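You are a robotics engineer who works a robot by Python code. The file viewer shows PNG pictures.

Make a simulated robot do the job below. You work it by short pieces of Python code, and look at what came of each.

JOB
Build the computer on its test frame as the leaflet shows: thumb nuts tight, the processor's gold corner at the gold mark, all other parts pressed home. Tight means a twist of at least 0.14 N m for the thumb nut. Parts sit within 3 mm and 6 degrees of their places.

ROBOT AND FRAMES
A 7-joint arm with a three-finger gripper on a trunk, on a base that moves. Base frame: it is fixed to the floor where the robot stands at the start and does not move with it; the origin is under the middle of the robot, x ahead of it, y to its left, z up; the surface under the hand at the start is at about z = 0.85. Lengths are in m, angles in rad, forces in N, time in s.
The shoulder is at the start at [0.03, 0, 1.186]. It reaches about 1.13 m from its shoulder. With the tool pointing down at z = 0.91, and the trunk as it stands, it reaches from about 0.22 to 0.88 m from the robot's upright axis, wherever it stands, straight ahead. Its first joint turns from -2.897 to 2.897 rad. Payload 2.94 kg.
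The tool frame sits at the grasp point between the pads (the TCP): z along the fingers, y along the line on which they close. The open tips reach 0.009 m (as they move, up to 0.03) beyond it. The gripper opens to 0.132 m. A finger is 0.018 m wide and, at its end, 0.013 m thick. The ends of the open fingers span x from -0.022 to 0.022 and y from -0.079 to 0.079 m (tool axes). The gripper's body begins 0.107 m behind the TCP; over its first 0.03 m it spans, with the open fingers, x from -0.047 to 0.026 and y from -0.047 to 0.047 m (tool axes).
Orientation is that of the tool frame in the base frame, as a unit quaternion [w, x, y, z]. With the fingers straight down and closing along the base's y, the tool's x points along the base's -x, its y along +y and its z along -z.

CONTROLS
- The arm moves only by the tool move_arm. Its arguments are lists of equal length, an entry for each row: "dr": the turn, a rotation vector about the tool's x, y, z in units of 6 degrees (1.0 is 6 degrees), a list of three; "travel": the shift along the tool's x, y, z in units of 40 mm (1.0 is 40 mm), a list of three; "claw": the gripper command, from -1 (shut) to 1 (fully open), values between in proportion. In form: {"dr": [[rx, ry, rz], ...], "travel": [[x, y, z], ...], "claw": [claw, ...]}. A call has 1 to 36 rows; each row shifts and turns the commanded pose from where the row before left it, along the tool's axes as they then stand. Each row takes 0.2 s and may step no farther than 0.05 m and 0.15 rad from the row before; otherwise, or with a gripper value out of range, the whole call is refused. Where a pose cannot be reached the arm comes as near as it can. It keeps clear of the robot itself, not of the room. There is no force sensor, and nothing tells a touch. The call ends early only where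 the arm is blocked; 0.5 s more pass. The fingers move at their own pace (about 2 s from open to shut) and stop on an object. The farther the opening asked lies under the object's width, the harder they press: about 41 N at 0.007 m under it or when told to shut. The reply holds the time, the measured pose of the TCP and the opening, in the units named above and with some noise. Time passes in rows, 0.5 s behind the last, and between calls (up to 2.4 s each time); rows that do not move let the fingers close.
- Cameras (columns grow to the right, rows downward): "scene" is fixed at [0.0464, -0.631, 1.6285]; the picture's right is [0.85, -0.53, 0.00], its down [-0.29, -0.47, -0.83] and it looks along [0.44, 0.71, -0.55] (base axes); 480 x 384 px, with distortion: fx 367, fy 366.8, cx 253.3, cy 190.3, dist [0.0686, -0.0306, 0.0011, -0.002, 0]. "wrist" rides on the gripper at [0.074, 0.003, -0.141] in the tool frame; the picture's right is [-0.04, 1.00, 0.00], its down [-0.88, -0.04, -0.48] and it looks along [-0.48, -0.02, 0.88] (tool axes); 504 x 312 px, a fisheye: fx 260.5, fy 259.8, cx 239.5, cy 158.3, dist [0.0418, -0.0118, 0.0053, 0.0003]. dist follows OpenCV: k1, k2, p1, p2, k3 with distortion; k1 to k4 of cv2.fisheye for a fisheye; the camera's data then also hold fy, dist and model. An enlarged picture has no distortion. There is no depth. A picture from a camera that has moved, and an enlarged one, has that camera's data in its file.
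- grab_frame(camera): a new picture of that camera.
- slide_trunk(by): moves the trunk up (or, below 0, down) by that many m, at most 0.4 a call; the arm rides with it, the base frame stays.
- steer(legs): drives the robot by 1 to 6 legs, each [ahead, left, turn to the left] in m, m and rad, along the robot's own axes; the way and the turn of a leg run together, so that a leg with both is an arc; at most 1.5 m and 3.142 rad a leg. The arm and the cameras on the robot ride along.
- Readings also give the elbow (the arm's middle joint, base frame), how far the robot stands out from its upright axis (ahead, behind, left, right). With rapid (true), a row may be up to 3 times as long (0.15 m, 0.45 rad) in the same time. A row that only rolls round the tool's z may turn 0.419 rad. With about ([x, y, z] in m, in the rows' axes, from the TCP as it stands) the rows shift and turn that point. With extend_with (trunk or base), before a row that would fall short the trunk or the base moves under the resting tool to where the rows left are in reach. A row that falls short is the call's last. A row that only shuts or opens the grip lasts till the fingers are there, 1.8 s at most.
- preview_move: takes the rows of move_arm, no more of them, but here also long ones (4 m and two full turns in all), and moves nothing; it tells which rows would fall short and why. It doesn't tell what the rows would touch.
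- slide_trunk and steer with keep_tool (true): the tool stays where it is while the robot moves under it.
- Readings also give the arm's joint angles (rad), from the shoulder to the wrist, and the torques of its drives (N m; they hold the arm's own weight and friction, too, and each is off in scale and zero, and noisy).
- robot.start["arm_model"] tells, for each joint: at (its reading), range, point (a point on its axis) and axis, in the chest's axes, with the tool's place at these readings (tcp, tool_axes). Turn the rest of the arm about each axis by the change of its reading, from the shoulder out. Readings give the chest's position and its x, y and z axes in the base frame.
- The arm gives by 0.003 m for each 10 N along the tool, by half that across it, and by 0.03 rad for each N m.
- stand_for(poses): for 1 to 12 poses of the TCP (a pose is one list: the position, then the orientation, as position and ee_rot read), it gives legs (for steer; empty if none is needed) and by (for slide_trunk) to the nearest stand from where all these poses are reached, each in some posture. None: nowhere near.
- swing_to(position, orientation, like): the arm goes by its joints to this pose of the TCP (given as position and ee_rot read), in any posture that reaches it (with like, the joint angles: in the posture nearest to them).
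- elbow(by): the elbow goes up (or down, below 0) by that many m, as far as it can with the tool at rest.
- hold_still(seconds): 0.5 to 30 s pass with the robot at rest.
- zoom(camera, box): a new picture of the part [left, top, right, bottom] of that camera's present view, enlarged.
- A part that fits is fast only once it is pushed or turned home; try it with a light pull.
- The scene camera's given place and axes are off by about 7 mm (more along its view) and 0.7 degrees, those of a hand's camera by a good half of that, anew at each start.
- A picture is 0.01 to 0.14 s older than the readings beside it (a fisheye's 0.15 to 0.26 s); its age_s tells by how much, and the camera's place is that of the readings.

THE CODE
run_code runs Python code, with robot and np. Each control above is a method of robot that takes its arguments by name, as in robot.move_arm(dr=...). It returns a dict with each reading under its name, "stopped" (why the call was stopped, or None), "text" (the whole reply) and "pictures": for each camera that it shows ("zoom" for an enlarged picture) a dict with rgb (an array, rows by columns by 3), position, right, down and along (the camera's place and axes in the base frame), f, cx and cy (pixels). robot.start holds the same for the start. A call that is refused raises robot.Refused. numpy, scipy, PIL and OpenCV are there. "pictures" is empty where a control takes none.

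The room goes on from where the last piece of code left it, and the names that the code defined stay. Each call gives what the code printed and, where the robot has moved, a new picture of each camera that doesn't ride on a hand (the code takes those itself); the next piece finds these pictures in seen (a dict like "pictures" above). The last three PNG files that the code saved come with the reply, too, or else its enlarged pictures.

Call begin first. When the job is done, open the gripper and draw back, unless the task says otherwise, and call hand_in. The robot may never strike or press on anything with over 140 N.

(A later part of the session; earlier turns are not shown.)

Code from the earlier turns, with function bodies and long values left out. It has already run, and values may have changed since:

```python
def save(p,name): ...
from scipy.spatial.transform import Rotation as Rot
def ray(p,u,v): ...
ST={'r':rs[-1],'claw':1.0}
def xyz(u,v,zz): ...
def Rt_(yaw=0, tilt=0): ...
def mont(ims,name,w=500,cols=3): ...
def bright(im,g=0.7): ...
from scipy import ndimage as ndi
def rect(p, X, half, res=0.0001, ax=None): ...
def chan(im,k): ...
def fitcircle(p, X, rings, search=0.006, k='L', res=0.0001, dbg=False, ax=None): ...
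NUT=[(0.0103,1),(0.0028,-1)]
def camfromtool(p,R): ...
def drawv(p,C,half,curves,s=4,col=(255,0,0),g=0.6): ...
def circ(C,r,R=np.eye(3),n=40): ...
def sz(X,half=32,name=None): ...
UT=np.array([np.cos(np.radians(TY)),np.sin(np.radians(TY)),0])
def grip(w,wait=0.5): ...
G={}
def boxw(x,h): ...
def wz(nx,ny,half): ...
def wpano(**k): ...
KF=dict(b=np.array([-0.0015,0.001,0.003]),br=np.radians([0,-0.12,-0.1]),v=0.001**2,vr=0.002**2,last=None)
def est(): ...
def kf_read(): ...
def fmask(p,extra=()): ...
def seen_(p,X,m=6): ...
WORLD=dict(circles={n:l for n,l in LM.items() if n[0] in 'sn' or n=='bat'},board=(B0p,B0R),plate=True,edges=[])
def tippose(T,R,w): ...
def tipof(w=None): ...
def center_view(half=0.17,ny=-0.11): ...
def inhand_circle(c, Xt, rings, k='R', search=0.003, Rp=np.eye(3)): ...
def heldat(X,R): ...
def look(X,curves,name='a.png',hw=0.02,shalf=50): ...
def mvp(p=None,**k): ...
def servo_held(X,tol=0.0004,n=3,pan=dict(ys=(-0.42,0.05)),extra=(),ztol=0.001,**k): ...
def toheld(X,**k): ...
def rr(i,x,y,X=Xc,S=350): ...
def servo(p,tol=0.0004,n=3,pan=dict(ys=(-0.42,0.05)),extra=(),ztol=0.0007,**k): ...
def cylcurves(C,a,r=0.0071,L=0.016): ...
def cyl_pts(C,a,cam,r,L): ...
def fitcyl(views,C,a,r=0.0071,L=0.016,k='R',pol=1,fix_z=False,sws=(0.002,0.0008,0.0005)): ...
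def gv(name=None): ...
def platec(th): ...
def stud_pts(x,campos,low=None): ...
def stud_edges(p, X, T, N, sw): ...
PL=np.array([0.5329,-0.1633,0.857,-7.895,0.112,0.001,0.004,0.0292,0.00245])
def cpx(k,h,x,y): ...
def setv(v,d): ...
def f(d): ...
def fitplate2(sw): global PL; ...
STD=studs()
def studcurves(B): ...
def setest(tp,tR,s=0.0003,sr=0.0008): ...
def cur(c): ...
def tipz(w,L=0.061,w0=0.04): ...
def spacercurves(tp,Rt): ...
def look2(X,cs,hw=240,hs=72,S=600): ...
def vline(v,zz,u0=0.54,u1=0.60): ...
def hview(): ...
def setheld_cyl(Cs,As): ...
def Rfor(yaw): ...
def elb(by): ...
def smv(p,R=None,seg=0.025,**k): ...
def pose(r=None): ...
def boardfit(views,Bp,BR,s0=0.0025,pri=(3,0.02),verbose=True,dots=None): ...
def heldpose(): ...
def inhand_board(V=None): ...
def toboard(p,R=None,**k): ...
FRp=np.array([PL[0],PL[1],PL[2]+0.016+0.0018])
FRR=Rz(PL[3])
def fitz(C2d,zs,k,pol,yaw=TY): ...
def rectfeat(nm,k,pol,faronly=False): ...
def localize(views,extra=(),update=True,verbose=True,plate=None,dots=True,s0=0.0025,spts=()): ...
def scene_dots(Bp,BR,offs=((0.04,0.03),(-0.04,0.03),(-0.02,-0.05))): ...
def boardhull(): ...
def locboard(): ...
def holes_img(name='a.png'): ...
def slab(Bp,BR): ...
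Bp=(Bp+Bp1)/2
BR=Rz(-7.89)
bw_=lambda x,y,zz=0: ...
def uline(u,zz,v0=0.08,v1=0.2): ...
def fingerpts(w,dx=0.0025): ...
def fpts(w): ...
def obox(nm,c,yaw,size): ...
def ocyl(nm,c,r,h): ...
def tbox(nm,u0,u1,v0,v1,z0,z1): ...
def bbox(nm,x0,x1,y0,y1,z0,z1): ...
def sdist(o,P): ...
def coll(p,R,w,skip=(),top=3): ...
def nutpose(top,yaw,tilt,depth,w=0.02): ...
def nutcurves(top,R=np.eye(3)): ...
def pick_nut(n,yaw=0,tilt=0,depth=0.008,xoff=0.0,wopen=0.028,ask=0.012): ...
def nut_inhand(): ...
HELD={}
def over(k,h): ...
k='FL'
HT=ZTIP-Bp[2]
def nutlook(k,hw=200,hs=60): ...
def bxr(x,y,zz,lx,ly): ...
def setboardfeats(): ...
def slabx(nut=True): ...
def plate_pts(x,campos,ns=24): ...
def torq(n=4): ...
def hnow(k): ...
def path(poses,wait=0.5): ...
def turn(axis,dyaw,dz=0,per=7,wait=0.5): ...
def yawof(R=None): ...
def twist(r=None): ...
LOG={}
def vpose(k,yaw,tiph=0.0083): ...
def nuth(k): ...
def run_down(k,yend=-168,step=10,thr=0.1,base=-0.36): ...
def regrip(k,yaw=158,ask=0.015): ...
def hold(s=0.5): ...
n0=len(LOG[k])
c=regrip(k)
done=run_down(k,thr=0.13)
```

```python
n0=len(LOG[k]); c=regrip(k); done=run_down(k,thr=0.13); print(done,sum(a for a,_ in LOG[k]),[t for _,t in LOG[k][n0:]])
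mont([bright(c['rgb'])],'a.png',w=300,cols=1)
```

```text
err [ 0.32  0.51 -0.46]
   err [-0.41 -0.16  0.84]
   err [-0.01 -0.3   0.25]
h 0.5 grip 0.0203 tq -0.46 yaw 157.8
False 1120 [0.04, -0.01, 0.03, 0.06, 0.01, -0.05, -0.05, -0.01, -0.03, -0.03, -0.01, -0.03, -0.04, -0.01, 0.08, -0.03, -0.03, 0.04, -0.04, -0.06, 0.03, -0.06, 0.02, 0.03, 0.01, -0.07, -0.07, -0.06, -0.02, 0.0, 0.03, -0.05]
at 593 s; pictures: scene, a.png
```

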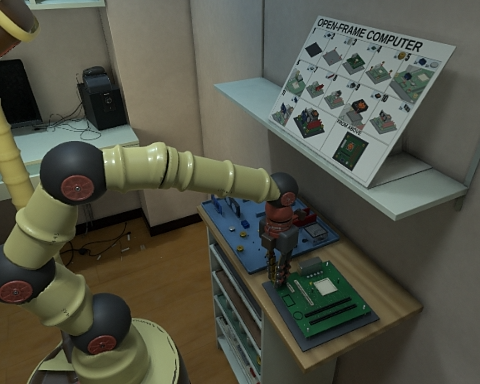

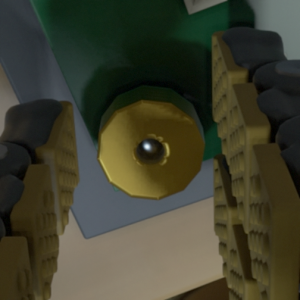

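```python
def nutang(c,top):
    # angle of the 12-gon (mod 30) in the base frame
    im=rect(c,top,0.0135,5e-5); g=ndi.gaussian_filter(np.log(chan(im,'R')+15),2); n=(g.shape[0]-1)//2
    th=np.radians(np.arange(0,360,1.5)); t=np.arange(0.0095,0.0119,2.5e-5)/5e-5
    v=ndi.map_coordinates(g,[n+np.cos(th)[:,None]*t,n+np.sin(th)[:,None]*t],order=1); d=-np.gradient(v,axis=1); a=d.argmax(1); r=t[a]*0.05; w=np.minimum(d.max(1)/np.median(d.max(1)),1)*(a>0)*(a<len(t)-1)
    r=r-ndi.median_filter(r,21,mode='wrap'); zz=np.sum(w*np.clip(r,-0.3,0.3)*np.exp(12j*th))/w.sum()
    return np.degrees(np.angle(zz))/12%30,abs(zz)
n0=len(LOG[k]); ce=cur(center_view()); print(nutang(ce,over(k,0)),yawof())
c=regrip(k); print(nutang(c,over(k,0))); c1=cur(center_view()); print(nutang(c1,over(k,0)))
done=run_down(k,thr=0.13,yend=60); print(done,sum(a for a,_ in LOG[k]),[t for _,t in LOG[k][n0:]]); c2=cur(center_view()); print(nutang(c2,over(k,0)),yawof())
mont([bright(x['rgb']) for x in (ce,c1,c2)],'a.png',w=400)
```

```text
(np.float64(20.994764571689963), np.float64(0.062025747366584026)) -162.17383334658064
   err [ 0.14 -0.76 -0.77]
   err [-0.46  0.46 -0.24]
   err [-0.47  0.44 -0.23]
h -0.25 grip 0.0202 tq -0.45 yaw 158.1
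(np.float64(22.608471576007858), np.float64(0.07063606089451817))
(np.float64(22.431429676439418), np.float64(0.04641826775590038))
False 1210 [-0.04, 0.05, 0.01, 0.03, -0.04, -0.07, -0.04, 0.04, 0.03]
(np.float64(22.710534654829047), np.float64(0.06303017262192855)) 68.10124794258866
at 618 s; pictures: scene, a.png
```

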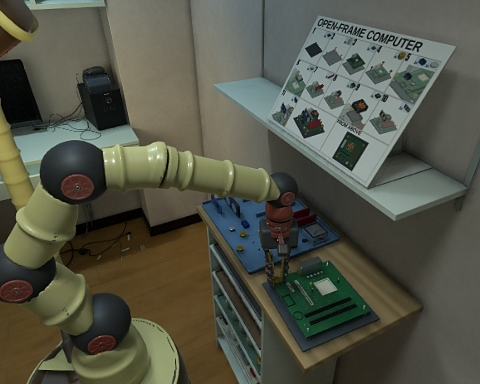

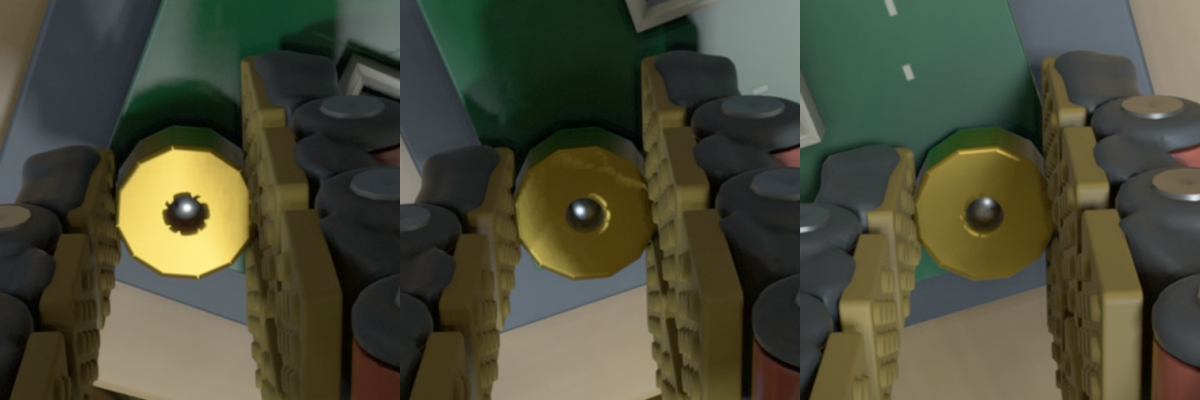

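```python
def track_turn(k,n,step=10,thr=0.13,base=-0.37):
    for i in range(n):
        turn(STD[k],-step,wait=0,per=5); t=torq(2)[6]-base; LOG.setdefault(k,[]).append((step,round(t,2))); c=cur(center_view()); a,m=nutang(c,over(k,0))
        print(sum(a for a,_ in LOG[k]),'yaw',round(yawof(),1),'read',round(yawof(pose()[1]),1),'tq',round(t,2),'nut rel hand',round((a-yawof())%30,1),round(m,3),ST['r']['opening'])
        if abs(t)>thr: return True
    return False
track_turn(k,22); print(nuth(k)[0])
```

```text
1220 yaw 58.1 read 58.2 tq -0.01 nut rel hand 14.4 0.054 0.0202
1230 yaw 48.1 read 48.1 tq -0.01 nut rel hand 15.7 0.054 0.0202
1240 yaw 38.1 read 38.4 tq 0.07 nut rel hand 15.4 0.054 0.0202
1250 yaw 28.1 read 28.0 tq 0.01 nut rel hand 14.5 0.048 0.0202
1260 yaw 18.1 read 18.1 tq -0.03 nut rel hand 14.8 0.051 0.0202
1270 yaw 8.1 read 8.0 tq -0.03 nut rel hand 15.6 0.049 0.0202
1280 yaw -1.9 read -1.9 tq -0.05 nut rel hand 15.7 0.06 0.0202
1290 yaw -11.9 read -11.8 tq -0.02 nut rel hand 16.0 0.063 0.0202
1300 yaw -21.9 read -21.9 tq 0.03 nut rel hand 15.8 0.071 0.0202
1310 yaw -31.9 read -31.8 tq 0.04 nut rel hand 15.2 0.064 0.0202
1320 yaw -41.9 read -41.8 tq 0.02 nut rel hand 15.7 0.06 0.0202
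1330 yaw -51.9 read -51.7 tq 0.03 nut rel hand 16.4 0.067 0.0202
1340 yaw -61.9 read -61.9 tq 0.0 nut rel hand 16.6 0.067 0.0202
1350 yaw -71.9 read -71.8 tq 0.01 nut rel hand 17.9 0.055 0.0202
1360 yaw -81.9 read -81.9 tq 0.04 nut rel hand 18.2 0.055 0.0202
1370 yaw -91.9 read -91.8 tq -0.06 nut rel hand 18.1 0.056 0.0202
1380 yaw -101.9 read -101.8 tq 0.0 nut rel hand 17.7 0.055 0.0202
1390 yaw -111.9 read -111.9 tq 0.03 nut rel hand 17.8 0.052 0.0202
1400 yaw -121.9 read -121.5 tq 0.05 nut rel hand 17.1 0.053 0.0202
1410 yaw -131.9 read -131.9 tq 0.07 nut rel hand 16.6 0.052 0.0202
1420 yaw -141.9 read -142.1 tq 0.05 nut rel hand 16.7 0.059 0.0202
1430 yaw -151.9 read -152.0 tq 0.06 nut rel hand 16.5 0.052 0.0202
-1.2754528234812934
at 656 s; pictures: scene, 1825_zoom.png, 1829_zoom.png, 1830_zoom.png
```

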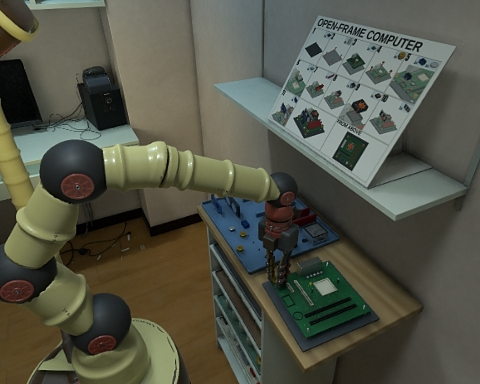

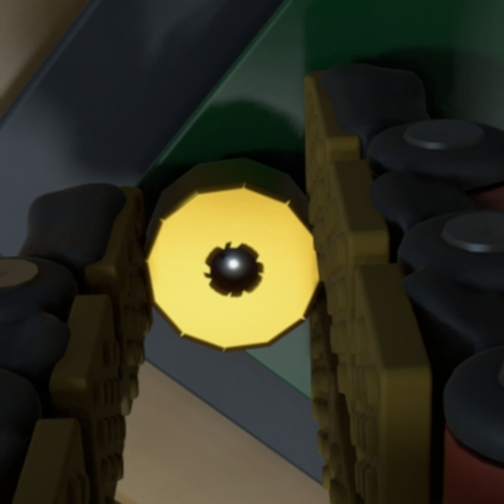

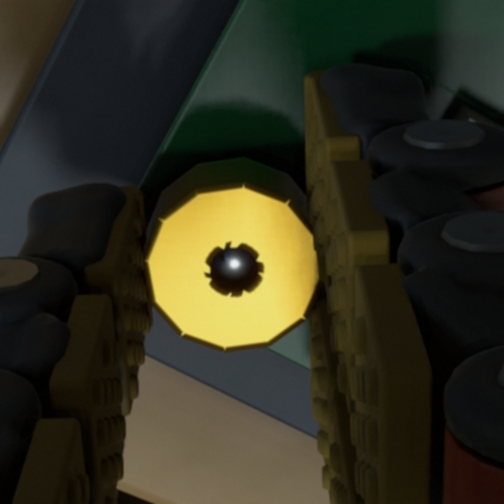

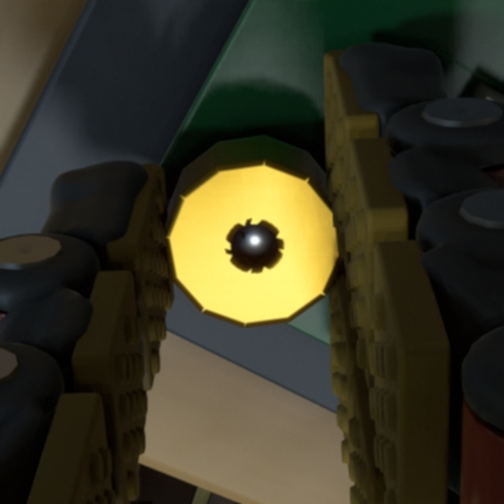

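```python
def regrip(k,yaw=158,ask=0.015,tiph=0.0078):
    grip(0.028,0.5); HELD.clear(); KF['v']+=0.001**2
    p,R=vpose(k,yawof(),tiph); mvp(p+[0,0,0.002]); turn(STD[k],yaw-yawof(),per=8); KF['v']+=0.001**2; KF['vr']+=0.003**2; kf_read()
    p,R=vpose(k,yawof(),tiph); V=servo(p+[0,0,0.002],n=1,extra=slabx(),verbose=False); mvp(p); V=servo(p,n=2,tol=0.0005,extra=slabx(),verbose=False)
    h,c=nuth(k); b=torq(6)[6]; print('h',round(h,2),'base',b.round(2),'grip',grip(ask,0.6),'tq',torq(4)[6].round(2),'yaw',round(yawof(),1)); return c
c=regrip(k); ps=sz(over(k,0)); track_turn(k,20)
mont([bright(c['rgb']),drawv(ps,over(k,-0.005),50,nutcurves(over(k,0)),4)],'a.png',w=400,cols=2)
```

```text
err [-0.29 -1.77  0.73]
   err [-0.28  0.12  0.3 ]
h -1.98 base -0.34 grip 0.0203 tq -0.32 yaw 158.0
1440 yaw 148.0 read 148.5 tq 0.08 nut rel hand 4.4 0.034 0.0203
1450 yaw 138.0 read 138.4 tq 0.09 nut rel hand 5.1 0.054 0.0203
1460 yaw 128.0 read 128.2 tq 0.05 nut rel hand 6.1 0.063 0.0203
1470 yaw 118.0 read 118.3 tq 0.03 nut rel hand 6.7 0.066 0.0203
1480 yaw 108.0 read 108.3 tq -0.01 nut rel hand 7.0 0.058 0.0203
1490 yaw 98.0 read 98.2 tq 0.06 nut rel hand 10.7 0.041 0.0203
1500 yaw 88.0 read 88.4 tq 0.06 nut rel hand 10.7 0.052 0.0203
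1510 yaw 78.0 read 78.2 tq -0.01 nut rel hand 10.8 0.047 0.0203
1520 yaw 68.0 read 68.2 tq 0.09 nut rel hand 12.8 0.057 0.0203
1530 yaw 58.0 read 58.2 tq 0.04 nut rel hand 17.0 0.071 0.0203
1540 yaw 48.0 read 48.4 tq 0.08 nut rel hand 25.1 0.075 0.0203
1550 yaw 38.0 read 38.3 tq 0.09 nut rel hand 0.3 0.045 0.0203
1560 yaw 28.0 read 28.4 tq 0.12 nut rel hand 2.4 0.059 0.0203
1570 yaw 18.0 read 18.2 tq 0.11 nut rel hand 3.3 0.056 0.0203
1580 yaw 8.0 read 8.4 tq 0.12 nut rel hand 3.2 0.052 0.0203
1590 yaw -2.0 read -1.8 tq 0.1 nut rel hand 3.3 0.051 0.0203
1600 yaw -12.0 read -11.9 tq 0.09 nut rel hand 3.9 0.054 0.0203
1610 yaw -22.0 read -21.8 tq 0.11 nut rel hand 4.5 0.046 0.0203
1620 yaw -32.0 read -31.8 tq 0.16 nut rel hand 4.9 0.046 0.0203
at 709 s; pictures: scene, a.png
```

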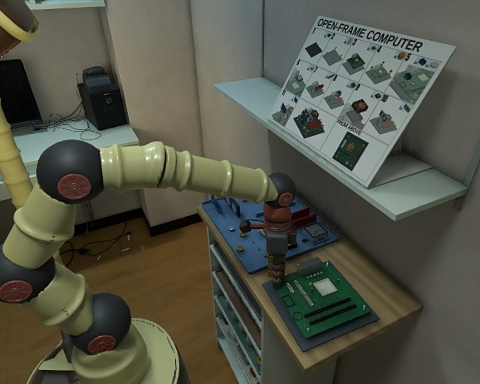

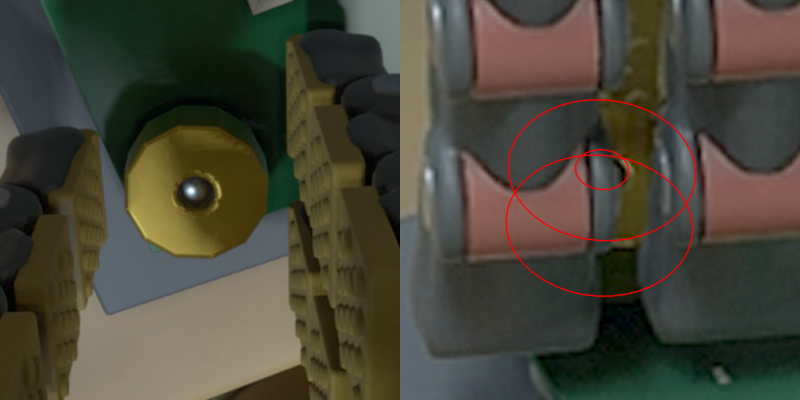

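```python
print(grip(0.010,0.6),torq(4).round(2))
def track_turn(k,n,step=10,thr=0.27,base=-0.35,ymin=-170):
    for i in range(n):
        if yawof()-step<ymin: return False
        turn(STD[k],-step,wait=0,per=5); t=torq(4)[6]-base; LOG.setdefault(k,[]).append((step,round(t,2))); c=cur(center_view()); a,m=nutang(c,over(k,-0.002))
        print(sum(a for a,_ in LOG[k]),'yaw',round(yawof(),1),'lag',round(yawof(pose()[1])-yawof(),1),'tq',round(t,2),'nut rel hand',round((a-yawof())%30,1),ST['r']['opening'])
        if abs(t)>thr: return True
    return False
print(track_turn(k,14)); save(center_view(),'a.png')
```

```text
0.0203 [  2.26 -15.4  -19.67 -10.78  -1.03   1.56  -0.3 ]
1630 yaw -42.0 lag 0.3 tq 0.08 nut rel hand 19.2 0.0203
1640 yaw -52.0 lag 0.2 tq 0.05 nut rel hand 16.6 0.0203
1650 yaw -62.0 lag 0.4 tq 0.13 nut rel hand 16.6 0.0203
1660 yaw -72.0 lag 0.3 tq 0.09 nut rel hand 4.4 0.0203
1670 yaw -82.0 lag 0.2 tq 0.08 nut rel hand 5.6 0.0203
1680 yaw -92.0 lag 0.4 tq 0.11 nut rel hand 5.3 0.0203
1690 yaw -102.0 lag 0.4 tq 0.14 nut rel hand 6.1 0.0203
1700 yaw -112.0 lag 0.2 tq 0.09 nut rel hand 5.1 0.0203
1710 yaw -122.0 lag 0.2 tq 0.05 nut rel hand 15.6 0.0203
1720 yaw -132.0 lag 0.5 tq 0.19 nut rel hand 25.5 0.0199
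1730 yaw -142.0 lag 0.5 tq 0.22 nut rel hand 4.4 0.0204
1740 yaw -152.0 lag 0.4 tq 0.19 nut rel hand 14.4 0.0204
1750 yaw -162.0 lag 0.2 tq -0.06 nut rel hand 25.1 0.0204
False
at 748 s; pictures: scene, a.png
```

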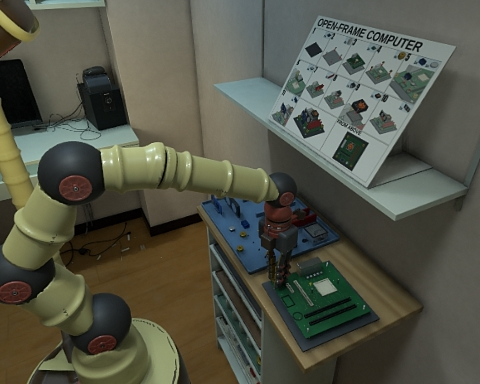

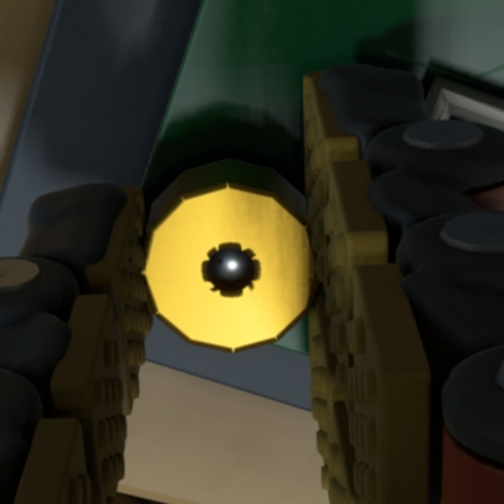

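```python
ok=[y for y in range(-180,180,10) if min(coll(*vpose(k,y,0.0035),w)[0][0] for w in (0.028,0.02))>0.8]; print(ok)
grip(0.028,0.5); KF['v']+=0.001**2; p,R=vpose(k,yawof(),0.011); mvp(p); turn(STD[k],-20-yawof(),per=8); KF['v']+=0.001**2; KF['vr']+=0.003**2; kf_read()
V=servo(est()[0],n=1,extra=slabx()); h,c=nuth(k); print(h,nutang(c,over(k,-0.002)))
ps=sz(over(k,0)); mont([bright(c['rgb']),drawv(ps,over(k,-0.005),50,nutcurves(over(k,h/1000)),4)],'a.png',w=400,cols=2)
Bp2,BR2=boardfit([V],Bp,BR)
```

```text
[-130, -70, -60, -50, -40, -30, -20, -10, 0, 10, 20, 80, 90, 100, 110, 120, 130, 140, 150, 160]
loc d [ 0.6   2.38  1.68 -1.75  0.37  5.62] sd [0.13 0.18 0.23] pts 6 edges 36 med 0.73 vs read [0.6 3.1 1.5]
   err [-0.6  -2.38 -1.68]
-0.6380519054182132 (np.float64(6.418507551599192), np.float64(0.010423268503045773))
board d [-0.73  1.27  0.75 -3.34  1.7   5.71] sd [0.06 0.1  0.16 1.58 2.23 1.17] n 8 med 0.18
at 756 s; pictures: scene, a.png
```

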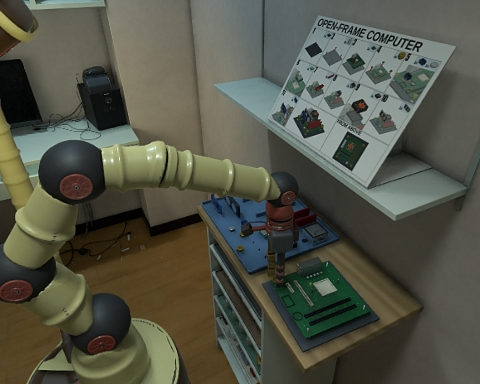

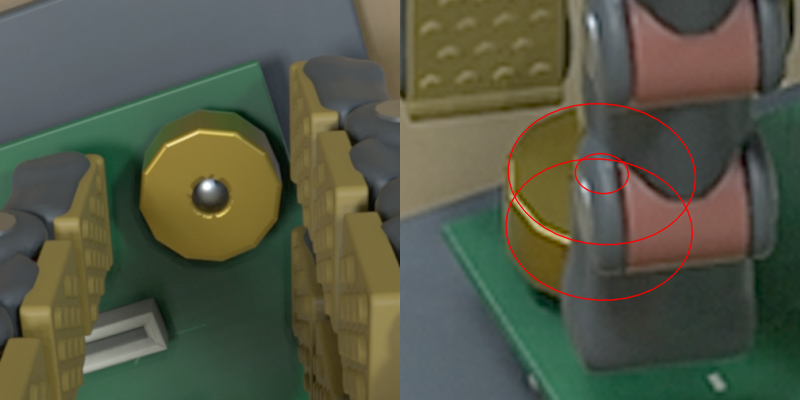

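```python
setest(pose()[0],pose()[1],0.001,0.002)
mvp(d=[0,0,0.03]); smv(xyz(0.47,-0.09,0.99),Rt_(0,0),seg=0.1,w=0.125)
def resurvey():
    global Bp,BR
    V=wpano(); sv=(WORLD['board'],WORLD['edges']); WORLD['edges']=[f for f in sv[1] if f.nm[0]!='B']
    localize(V,slab(Bp,BR),dots=False); WORLD['edges']=sv[1]; V['mask']=fmask(V)
    p1,R1=boardfit([V],Bp,BR); print('wrist: board vs frame seat',((p1-FRp)*1000).round(2),Rot.from_matrix(R1).as_euler('xyz',degrees=True).round(2))
    ob,vs=scene_dots(p1,R1)
    for v in vs: v['scene']=True
    p2,R2=boardfit([V]+vs,p1,R1); print('both',((p2-FRp)*1000).round(2),Rot.from_matrix(R2).as_euler('xyz',degrees=True).round(2))
    return V,p2,R2
V,p2,R2=resurvey()
ims=[]
for kk,(a,b) in dict(FL=(-1,1),FR=(-1,-1),BR=(1,-1)).items():
    v=sz(STD[kk]); X=np.array(PL[:3])+FRR@np.array([a*0.1,b*0.1,0.008]); ims.append(drawv(v,X,80,boxw(np.array([*PL[:5],PL[4]]),0.004)+[circ(STD[kk]+[0,0,PL[7]],0.0025)],2.5))
mont(ims,'a.png',w=400)
```

```text
slope 16.1 clear 0.0634 dev [1.9 0.2 0.8]
loc d [-0.34 -0.1   0.86 -0.17 -0.3  -1.13] sd [0.18 0.24 0.2 ] pts 0 edges 89 med 0.06 vs read [-0.7 -0.1  0.7]
board d [-1.56 -0.64 -0.1  -1.65 -2.17  0.24] sd [0.04 0.03 0.09 1.28 0.9  0.38] n 30 med 0.21
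wrist: board vs frame seat [-0.83 -0.27  0.56] [-0.08 -0.14 -7.88]
board d [ 0.13 -0.06 -0.21 -0.4  -1.01  0.48] sd [0.02 0.01 0.03 0.67 0.52 0.29] n 101 med 0.39
both [-0.7  -0.33  0.35] [-0.09 -0.2  -7.85]
at 759 s; pictures: scene, a.png
```

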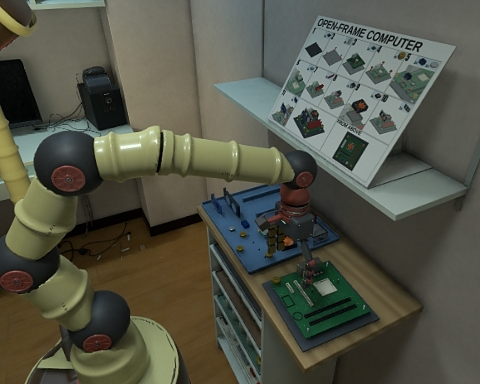

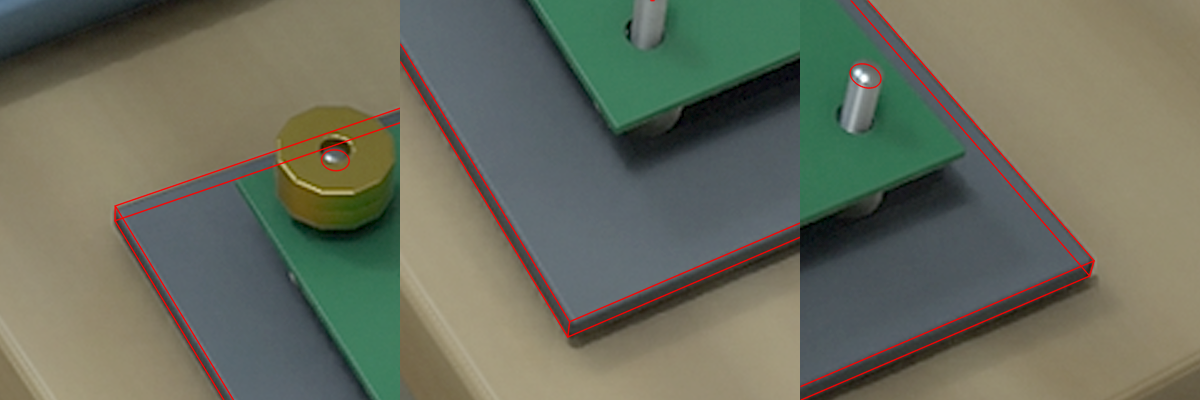

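```python
def setboard(p,R):
    global Bp,BR
    Bp,BR=p.copy(),R.copy(); WORLD['board']=(Bp,BR); yw=Rot.from_matrix(BR).as_euler('xyz',degrees=True)[2]; setboardfeats()
    for n in G:
        if n[0]=='B': G[n][3]=yw
setboard(p2,R2); ZB=0.8750
def over(k,h): return np.r_[STD[k][:2],ZB+0.014+h]
def vpose(k,yaw,tiph=0.0083):
    R=Rt_(yaw); return np.r_[STD[k][:2],ZB+tiph]-R@np.array([0.0,0.0007,tipz(0.02)]),R
p,R=vpose(k,18,0.0035); smv(p+[0,0,0.03],R,w=0.028,seg=0.2); V=servo(p+[0,0,0.03],n=1,extra=slabx())
mvp(p+[0,0,0.011]); V=servo(p+[0,0,0.011],n=1,extra=slabx()); mvp(p,step=0.004); V=servo(p,n=2,extra=slabx(),tol=0.0005)
h,c=nuth(k); print(h,nutang(c,over(k,-0.002))); base=torq(8); print(base.round(2)); print(grip(0.0,1.0),torq(4).round(2))
def tighten(k,n,step=5,base=-0.35,stop=0.4):
    for i in range(n):
        turn(STD[k],-step,wait=0,per=5); t0=twist()-base; t=torq(3)[6]-base; c=cur(center_view()); a,m=nutang(c,over(k,-0.002))
        print('yaw',round(yawof(),1),'lag',round(yawof(pose()[1])-yawof(),1),'tq first',round(t0,2),'then',round(t,2),'nut angle',round(a,1),round(m,3),ST['r']['opening'])
        if t>stop: break
tighten(k,10,base=base[6]); save(center_view(),'a.png')
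```

```text
slope 22.6 clear 0.07 dev [-0.3  0.5  0.2]
loc d [ 0.17  0.25  0.71 -1.32  0.31 -0.55] sd [0.06 0.06 0.11] pts 23 edges 108 med 0.2 vs read [0.2 0.1 0.7]
   err [ 0.05 -0.61 -0.88]
loc d [-0.05 -0.5   0.2   0.31  0.19 -0.28] sd [0.05 0.05 0.11] pts 20 edges 86 med 0.16 vs read [-1.   0.3  1.5]
   err [-0.26  0.78  0.22]
loc d [ 0.32  1.46 -1.01  0.21  0.06 -0.05] sd [0.06 0.05 0.11] pts 16 edges 77 med 0.19 vs read [ 1.1  1.1 -0.4]
   err [-0.17 -1.54  1.14]
loc d [ 0.25 -0.05 -0.1   0.   -0.26 -0.36] sd [0.06 0.05 0.11] pts 17 edges 79 med 0.17 vs read [0.1 0.3 0.1]
   err [-0.3  -0.15  0.29]
-0.7980961205864556 (np.float64(13.379947960080285), np.float64(0.06586530456825335))
[ -0.01 -15.05 -18.8  -10.14   0.18   0.86  -0.34]
0.0204 [  0.11 -14.38 -18.01  -9.43  -0.27   1.37  -0.38]
yaw 13.0 lag 0.5 tq first 0.2 then 0.18 nut angle 12.1 0.058 0.0204
yaw 8.0 lag 0.6 tq first 0.24 then 0.12 nut angle 13.3 0.05 0.0204
yaw 3.0 lag 0.4 tq first 0.21 then 0.18 nut angle 13.2 0.053 0.0201
yaw -2.0 lag 0.5 tq first 0.18 then 0.13 nut angle 12.0 0.05 0.0201
yaw -7.0 lag 0.3 tq first 0.2 then 0.24 nut angle 12.5 0.046 0.0202
yaw -12.0 lag 0.3 tq first 0.16 then 0.19 nut angle 11.9 0.012 0.0202
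yaw -17.0 lag 0.5 tq first 0.21 then 0.25 nut angle 14.8 0.035 0.0202
yaw -22.0 lag 0.8 tq first 0.4 then 0.36 nut angle 13.6 0.023 0.0202
yaw -27.0 lag 0.5 tq first 0.22 then 0.28 nut angle 10.7 0.023 0.0209
yaw -32.0 lag 0.5 tq first 0.14 then 0.11 nut angle 11.0 0.04 0.0199
at 794 s; pictures: scene, a.png
```

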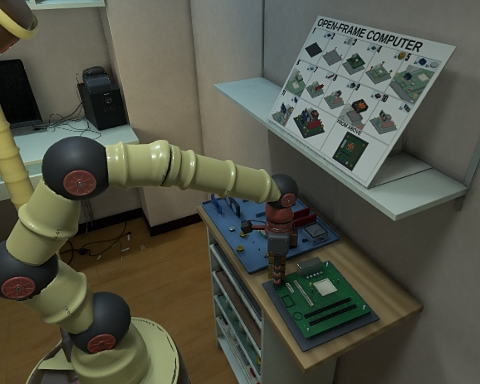

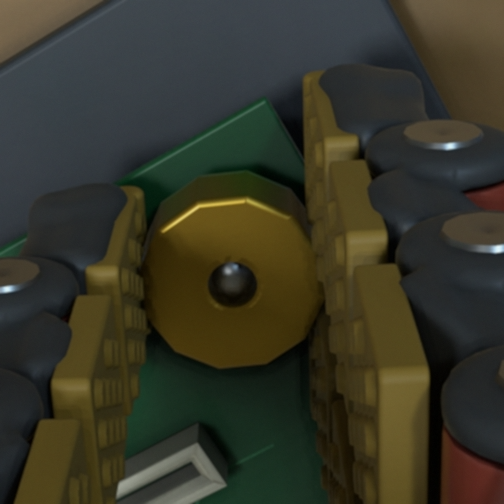

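```python
grip(0.028,0.5); mvp(d=[0,0,0.045],step=0.012); HELD.clear()
ocyl('nutFL',over('FL',-0.001)-[0,0,0.0065],0.0108,0.013)
pick_nut('nD')
```

```text
coll [(4.2, 'trayfloor'), (5.1, 'rimR'), (8.0, 'table')]
slope 22.3 clear 0.0252 dev [ 0.4 -1.3 -0.5]
loc d [ 1.03  0.2  -0.47  0.11 -1.78  0.08] sd [0.1  0.11 0.1 ] pts 6 edges 50 med 0.25 vs read [ 0.9  0.5 -0.3]
   err [-1.03 -0.2   0.47]
slope 26.7 clear 0.0325 dev [-1.9  0.   1.2]
loc d [ 0.03 -0.95  0.54 -0.98 -0.2   0.43] sd [0.08 0.11 0.11] pts 3 edges 33 med 0.41 vs read [ 1.2 -1.  -0.2]
   err [ 0.77  0.95 -1.04]
loc d [ 0.22 -0.07 -0.15 -0.61  0.    0.13] sd [0.08 0.1  0.11] pts 2 edges 28 med 0.31 vs read [ 0.9  0.3 -0.2]
   err [-0.01  0.18  0.15]
grip 0.0203
0.0203
nut shift [0.09 0.7  0.  ] [0.0103 0.0032] 0.51
held [ 0.11  0.85 21.73]
at 809 s; pictures: scene, a.png
```

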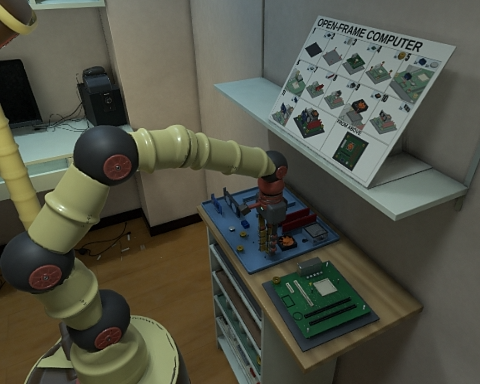

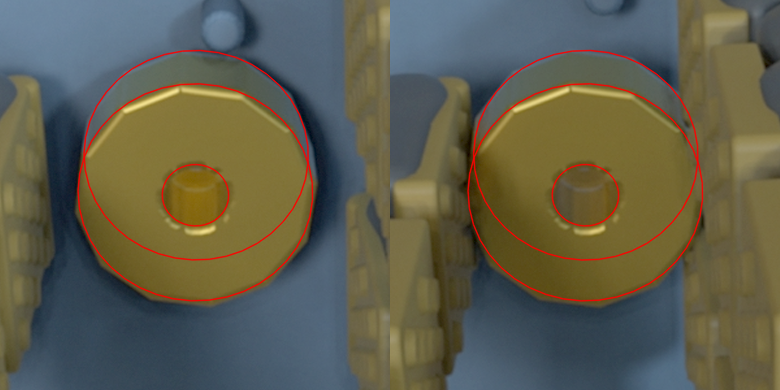

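```python
k='FR'
mvp(d=np.array([0,0,0.04])-UT*0.04,step=0.015)
smv(heldat(over(k,HT+0.015),est()[1]),seg=0.15); V=servo(est()[0],n=1,extra=slabx())
toheld(over(k,HT+0.0015),step=0.005); V=servo_held(over(k,HT+0.0015),extra=slabx())
c,ps=nutlook(k)
def lower_nut(k,hs):
    for h in hs:
        toheld(over(k,h),step=0.0012,free=False); V=servo_held(over(k,h),extra=slabx(),n=1,verbose=False); print(hnow(k).round(2),torq(2).round(2))
        if hnow(k)[2]-h*1000>0.9: break
lower_nut(k,(HT-0.002,0.007,0.004,0.0015))
```

```text
slope 24.1 clear 0.0783 dev [ 1.4 -1.9 -1.5]
loc d [ 0.17  0.41  0.67  0.82 -0.16 -2.56] sd [0.11 0.1  0.17] pts 7 edges 72 med 0.25 vs read [-0.   0.7  0.9]
   err [-0.17 -0.41 -0.67]
loc d [-0.37  0.64  0.61  0.21 -0.36 -0.49] sd [0.09 0.09 0.16] pts 7 edges 67 med 0.23 vs read [0.6 0.5 0.6]
   err [ 0.62 -0.7  -0.62]
loc d [ 0.34  0.27 -0.3  -0.15 -0.23 -0.9 ] sd [0.09 0.09 0.16] pts 7 edges 65 med 0.23 vs read [-0.2  0.1 -0.9]
   err [-0.31 -0.38  0.14]
loc d [ 0.29  0.32 -0.17 -0.19 -0.25 -0.17] sd [0.09 0.09 0.16] pts 7 edges 65 med 0.2 vs read [-0.2  0.1 -0.9]
   err [-0.34 -0.37  0.19]
   err [0.19 0.53 0.41]
[-0.19 -0.53 10.1 ] [  0.2  -17.56 -19.22 -10.46   0.22   0.88  -0.34]
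   err [ 0.27 -0.08 -0.31]
[-0.27  0.08  7.31] [  0.29 -18.19 -19.68 -10.02  -0.2    0.86  -0.34]
   err [ 0.27  0.04 -0.6 ]
[-0.27 -0.04  4.6 ] [  0.06 -17.62 -19.38 -10.32   0.2    0.8   -0.31]
   err [0.08 0.15 0.42]
[-0.08 -0.15  1.08] [ -0.02 -17.69 -19.77  -9.9    0.09   0.86  -0.35]
at 827 s; pictures: scene, a.png
```

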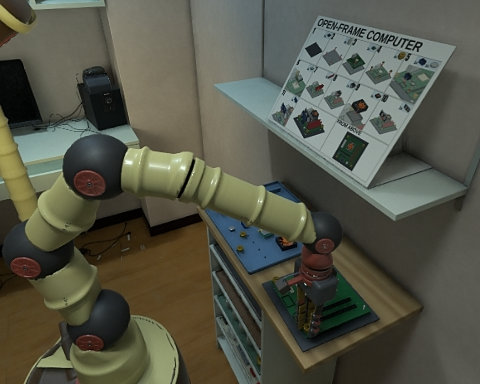

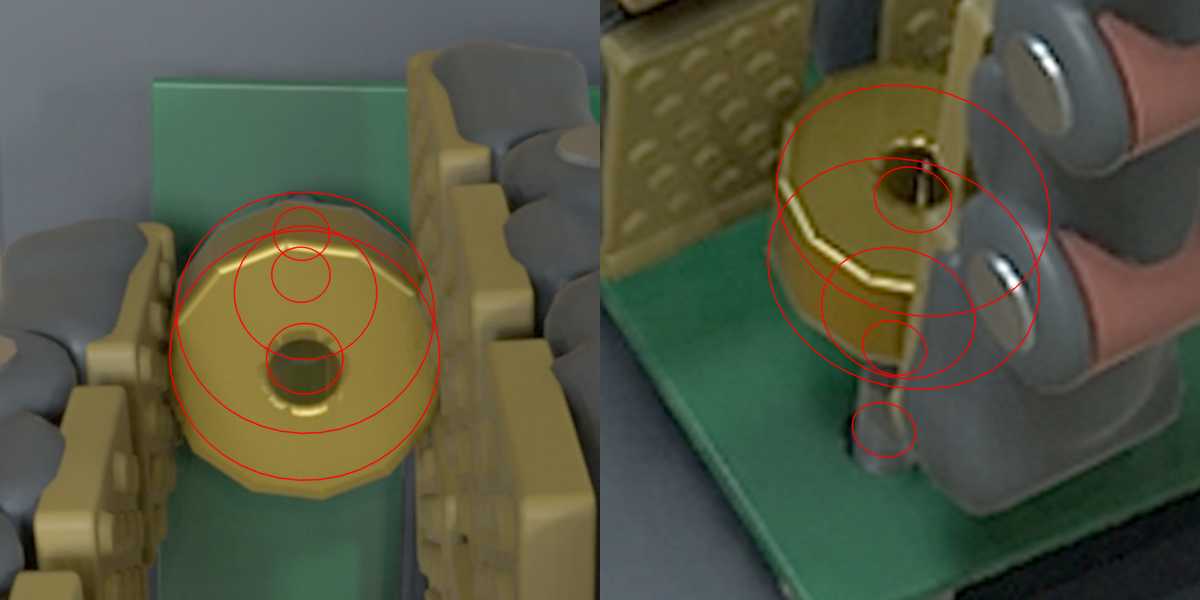

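```python
h,c0=nuth(k); print(h,ST['r']['opening'])
grip(0.028,0.7); h,c=nuth(k); print(h); HELD.clear()
p,R=vpose(k,yawof(),0.0105); mvp(p); V=servo(p,n=2,extra=slabx(),tol=0.0005); h,c1=nuth(k); print(h)
mont([bright(x['rgb']) for x in (c0,c,c1)],'a.png',w=400)
```

```text
3.986609658131135 0.0203
2.160709736648503
loc d [ 0.16 -0.3   0.08 -0.07  0.13 -0.55] sd [0.08 0.07 0.15] pts 7 edges 72 med 0.2 vs read [ 1.8  0.3 -0. ]
   err [ 0.05  0.37 -0.09]
2.8641763395449438
at 830 s; pictures: scene, a.png
```

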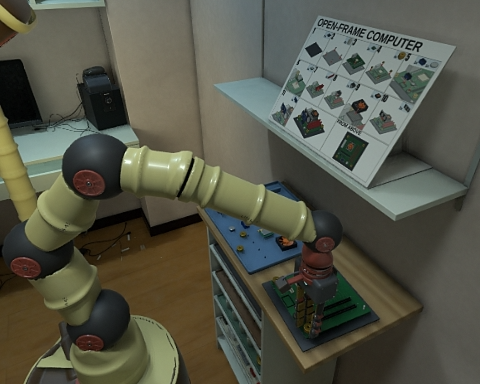

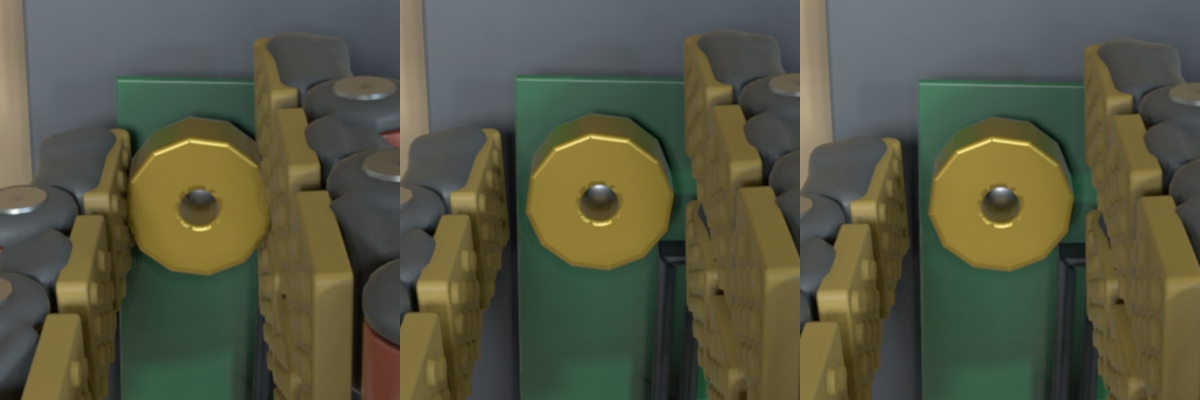

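```python
LOG[k]=[]
print(grip(0.012,0.6)); mvp(d=[0,0,-0.0015],free=False)
def run_down(k,yend=-168,step=30,thr=0.13,base=-0.35):
    while yawof()>yend+5:
        st=min(step,yawof()-yend); turn(STD[k],-st,wait=0,per=6); t=twist()-base; LOG.setdefault(k,[]).append((st,round(t,2)))
        if abs(t)>thr:
            t=torq(3)[6]-base
            if abs(t)>thr*0.8: print('torque',round(t,2),'at yaw',round(yawof(),1)); return True
    return False
def regrip(k,yaw=158,ask=0.012,tiph=0.0080):
    grip(0.028,0.5); HELD.clear(); KF['v']+=0.001**2
    p,R=vpose(k,yawof(),tiph); mvp(p+[0,0,0.002]); turn(STD[k],yaw-yawof(),per=8); KF['v']+=0.001**2; KF['vr']+=0.003**2; kf_read()
    p,R=vpose(k,yawof(),tiph); V=servo(p+[0,0,0.002],n=1,extra=slabx(),verbose=False); mvp(p); V=servo(p,n=2,tol=0.0005,extra=slabx(),verbose=False)
    h,c=nuth(k); print('total',round(sum(a for a,_ in LOG[k])),'h',round(h,2),'grip',grip(ask,0.6),'yaw',round(yawof(),1)); return c
run_down(k,-175)
for i in range(3):
    c=regrip(k,140)
    if run_down(k,-175): break
print([t for _,t in LOG[k]],sum(a for a,_ in LOG[k])); save(center_view(),'a.png')
```

```text
0.0204
   err [ 0.06 -0.48  1.73]
   err [ 0.53  0.19 -2.67]
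   err [ 0.46  0.04 -0.22]
total 175 h 1.94 grip 0.0205 yaw 139.7
   err [-0.44  0.16  0.2 ]
   err [-0.6   0.07 -0.18]
   err [ 0.1  -0.56  0.29]
total 490 h 1.23 grip 0.0204 yaw 139.9
   err [ 0.99 -0.54  0.09]
   err [ 0.09 -0.19 -0.39]
total 805 h 0.24 grip 0.0203 yaw 139.9
[-0.01, 0.0, -0.04, -0.06, -0.06, 0.03, -0.06, 0.01, -0.03, 0.06, 0.01, 0.08, -0.07, -0.02, 0.01, -0.02, -0.1, 0.06, -0.11, -0.04, 0.01, -0.06, 0.03, 0.01, 0.03, -0.03, -0.03, 0.03, 0.06, 0.03, 0.03, 0.07, -0.01, 0.07, -0.04, -0.07, -0.06, -0.05, 0.01] 1119.4410527756856
at 930 s; pictures: scene, a.png
```

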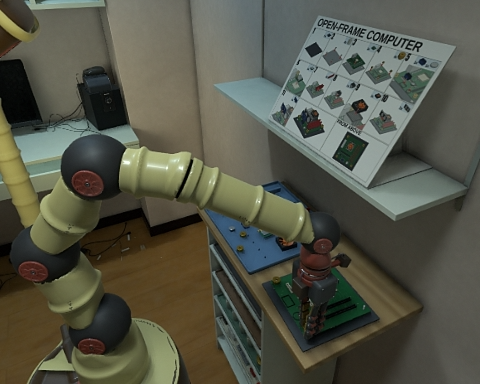

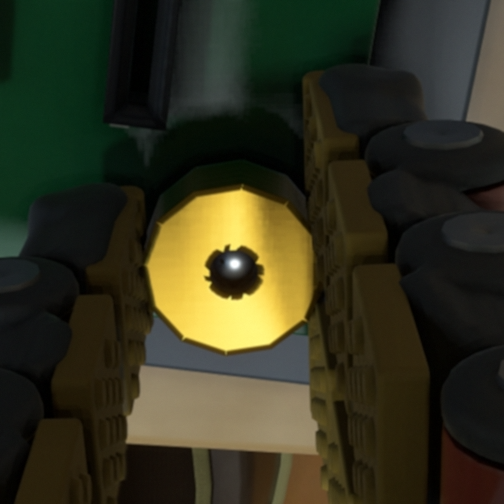

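```python
def track_run(k,yend=-175,step=20,base=-0.35,ztop=-0.001):
    prev=None; slips=0; out=[]
    c=cur(center_view()); prev=(nutang(c,over(k,ztop))[0]-yawof())%30
    while yawof()-step>yend-1:
        turn(STD[k],-step,wait=0,per=5); t=(twist()+torq(1)[6])/2-base; LOG[k].append((step,round(t,2))); c=cur(center_view()); a=(nutang(c,over(k,ztop))[0]-yawof())%30
        d=(a-prev+7)%30-7; prev=a; out.append((round(sum(x for x,_ in LOG[k])),round(t,2),round(d)))
        slips=slips+1 if d>step*0.7 else 0
        if slips>=3: print(out); return True
    print(out); return False
for i in range(3):
    c=regrip(k,140,ask=0.0,tiph=0.0078)
    if track_run(k): break
save(center_view(),'a.png')
```

```text
err [0.74 0.36 0.29]
   err [ 0.15 -0.58  0.83]
   err [-0.8  -0.28 -0.6 ]
total 1119 h -0.43 grip 0.0202 yaw 140.3
[(1139, np.float64(-0.09), 0), (1159, np.float64(-0.03), 2), (1179, np.float64(0.03), -1), (1199, np.float64(0.01), 0), (1219, np.float64(-0.01), 0), (1239, np.float64(0.04), -1), (1259, np.float64(0.01), 0), (1279, np.float64(-0.02), 0), (1299, np.float64(0.02), 0), (1319, np.float64(-0.08), 0), (1339, np.float64(-0.03), -1), (1359, np.float64(-0.01), 1), (1379, np.float64(-0.01), 1), (1399, np.float64(0.02), -1), (1419, np.float64(0.04), 0)]
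   err [ 0.53 -1.26 -0.1 ]
   err [ 0.16 -0.01 -0.6 ]
total 1419 h -0.98 grip 0.0199 yaw 140.1
[(1439, np.float64(-0.02), 0), (1459, np.float64(0.05), 3), (1479, np.float64(0.09), 0), (1499, np.float64(0.09), -1), (1519, np.float64(0.12), 1), (1539, np.float64(0.11), 2), (1559, np.float64(0.15), 2), (1579, np.float64(0.12), -2), (1599, np.float64(0.16), 2), (1619, np.float64(0.2), 8), (1639, np.float64(0.19), 14), (1659, np.float64(0.2), 13), (1679, np.float64(0.08), 10), (1699, np.float64(0.27), 21), (1719, np.float64(0.15), 18)]
   err [ 0.97 -0.77 -0.26]
   err [0.66 0.46 0.19]
   err [-0.05 -0.52 -0.25]
total 1719 h -0.88 grip 0.0203 yaw 139.5
[(1739, np.float64(0.22), 19), (1759, np.float64(0.22), 19), (1779, np.float64(0.16), 22)]
at 1032 s; pictures: scene, a.png
```

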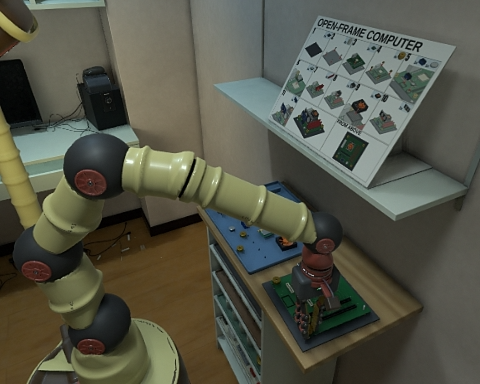

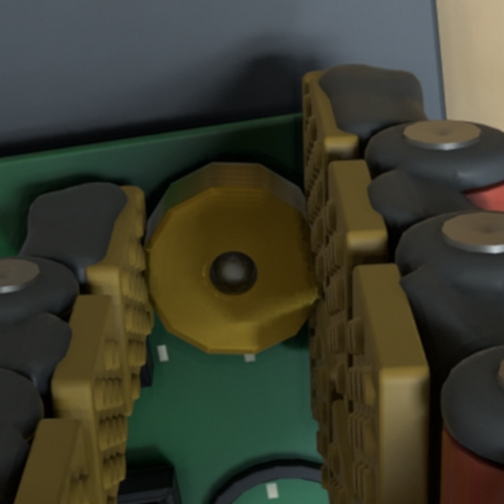

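```python
ok=[y for y in range(-180,180,10) if min(coll(*vpose(k,y,0.0035),w)[0][0] for w in (0.026,0.02))>1.0]; print(ok)
def tighten(k,n,step=5,base=-0.35,stop=0.45):
    out=[]
    for i in range(n):
        turn(STD[k],-step,wait=0,per=5); t0=twist()-base; t=torq(2)[6]-base; c=cur(center_view()); a,m=nutang(c,over(k,-0.001))
        out.append((round(yawof()),round(float(t0),2),round(float(t),2),round(float(a),1)))
        if t>stop: break
    print(out)
grip(0.026,0.5); KF['v']+=0.001**2; mvp(vpose(k,yawof(),0.011)[0])
```

```text
[-180, -170, -160, -150, -140, 30, 40, 50, 60, 70, 80, 170]
at 1034 s; pictures: scene
```

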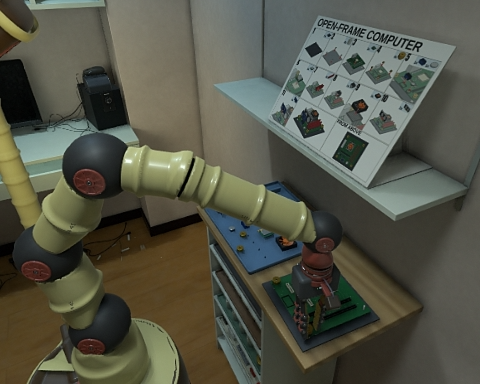

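```python
turn(STD[k],76-yawof()); p,R=vpose(k,yawof(),0.004); V=servo(p+[0,0,0.007],n=2,extra=slabx(),tol=0.0005); mvp(p,step=0.003); V=servo(p,n=2,extra=slabx(),tol=0.0005)
h,c=nuth(k); print(h,nutang(c,over(k,-0.001))); base=torq(8)[6]; print(base,grip(0.0,0.8)); tighten(k,8,base=base)
grip(0.027,0.5); mvp(d=[0,0,0.045],step=0.012); ocyl('nutFR',over('FR',-0.001)-[0,0,0.0065],0.0108,0.013)
smv(xyz(0.47,-0.09,0.99),Rt_(0,0),seg=0.1,w=0.125); V,p2,R2=resurvey(); setboard(p2,R2); mont([bright(V['rgb'])],'a.png',w=700,cols=1)
```

```text
loc d [ 0.46  0.02  1.05 -0.14 -1.    4.48] sd [0.06 0.09 0.14] pts 8 edges 53 med 0.52 vs read [0.5 0.2 1.2]
   err [-0.68  0.99 -0.  ]
loc d [-0.11 -0.27 -0.23 -0.08  0.6   1.38] sd [0.06 0.09 0.14] pts 8 edges 56 med 0.4 vs read [-0.3 -0.2  2.2]
   err [-0.01  0.43  0.48]
loc d [ 0.31 -0.13 -0.1   0.1   0.77  0.74] sd [0.05 0.08 0.14] pts 8 edges 50 med 0.48 vs read [-0.3 -0.1  0.1]
   err [-0.4   0.13  0.14]
-0.6401920991598864 (np.float64(26.377786356161387), np.float64(0.043664826693474525))
-0.39749999999999996 0.0205
[(71, 0.3, 0.28, 27.5), (66, 0.44, 0.47, 28.2)]
slope 19.3 clear 0.0648 dev [0.2 1.3 0.2]
loc d [ 1.12  0.35  1.61  0.   -0.9  -0.25] sd [0.19 0.26 0.21] pts 0 edges 88 med 0.07 vs read [1.1 0.1 1.6]
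board d [-0.11 -0.    0.    2.03 -0.07 -1.44] sd [0.04 0.03 0.09 1.28 0.9  0.39] n 30 med 0.22
wrist: board vs frame seat [-0.81 -0.33  0.35] [ 0.02 -0.18 -7.93]
board d [ 0.17 -0.1  -0.34 -0.22 -1.11  0.21] sd [0.02 0.01 0.03 0.7  0.54 0.3 ] n 100 med 0.4
both [-0.65 -0.43  0.01] [ 0.02 -0.25 -7.92]
at 1054 s; pictures: scene, a.png
```

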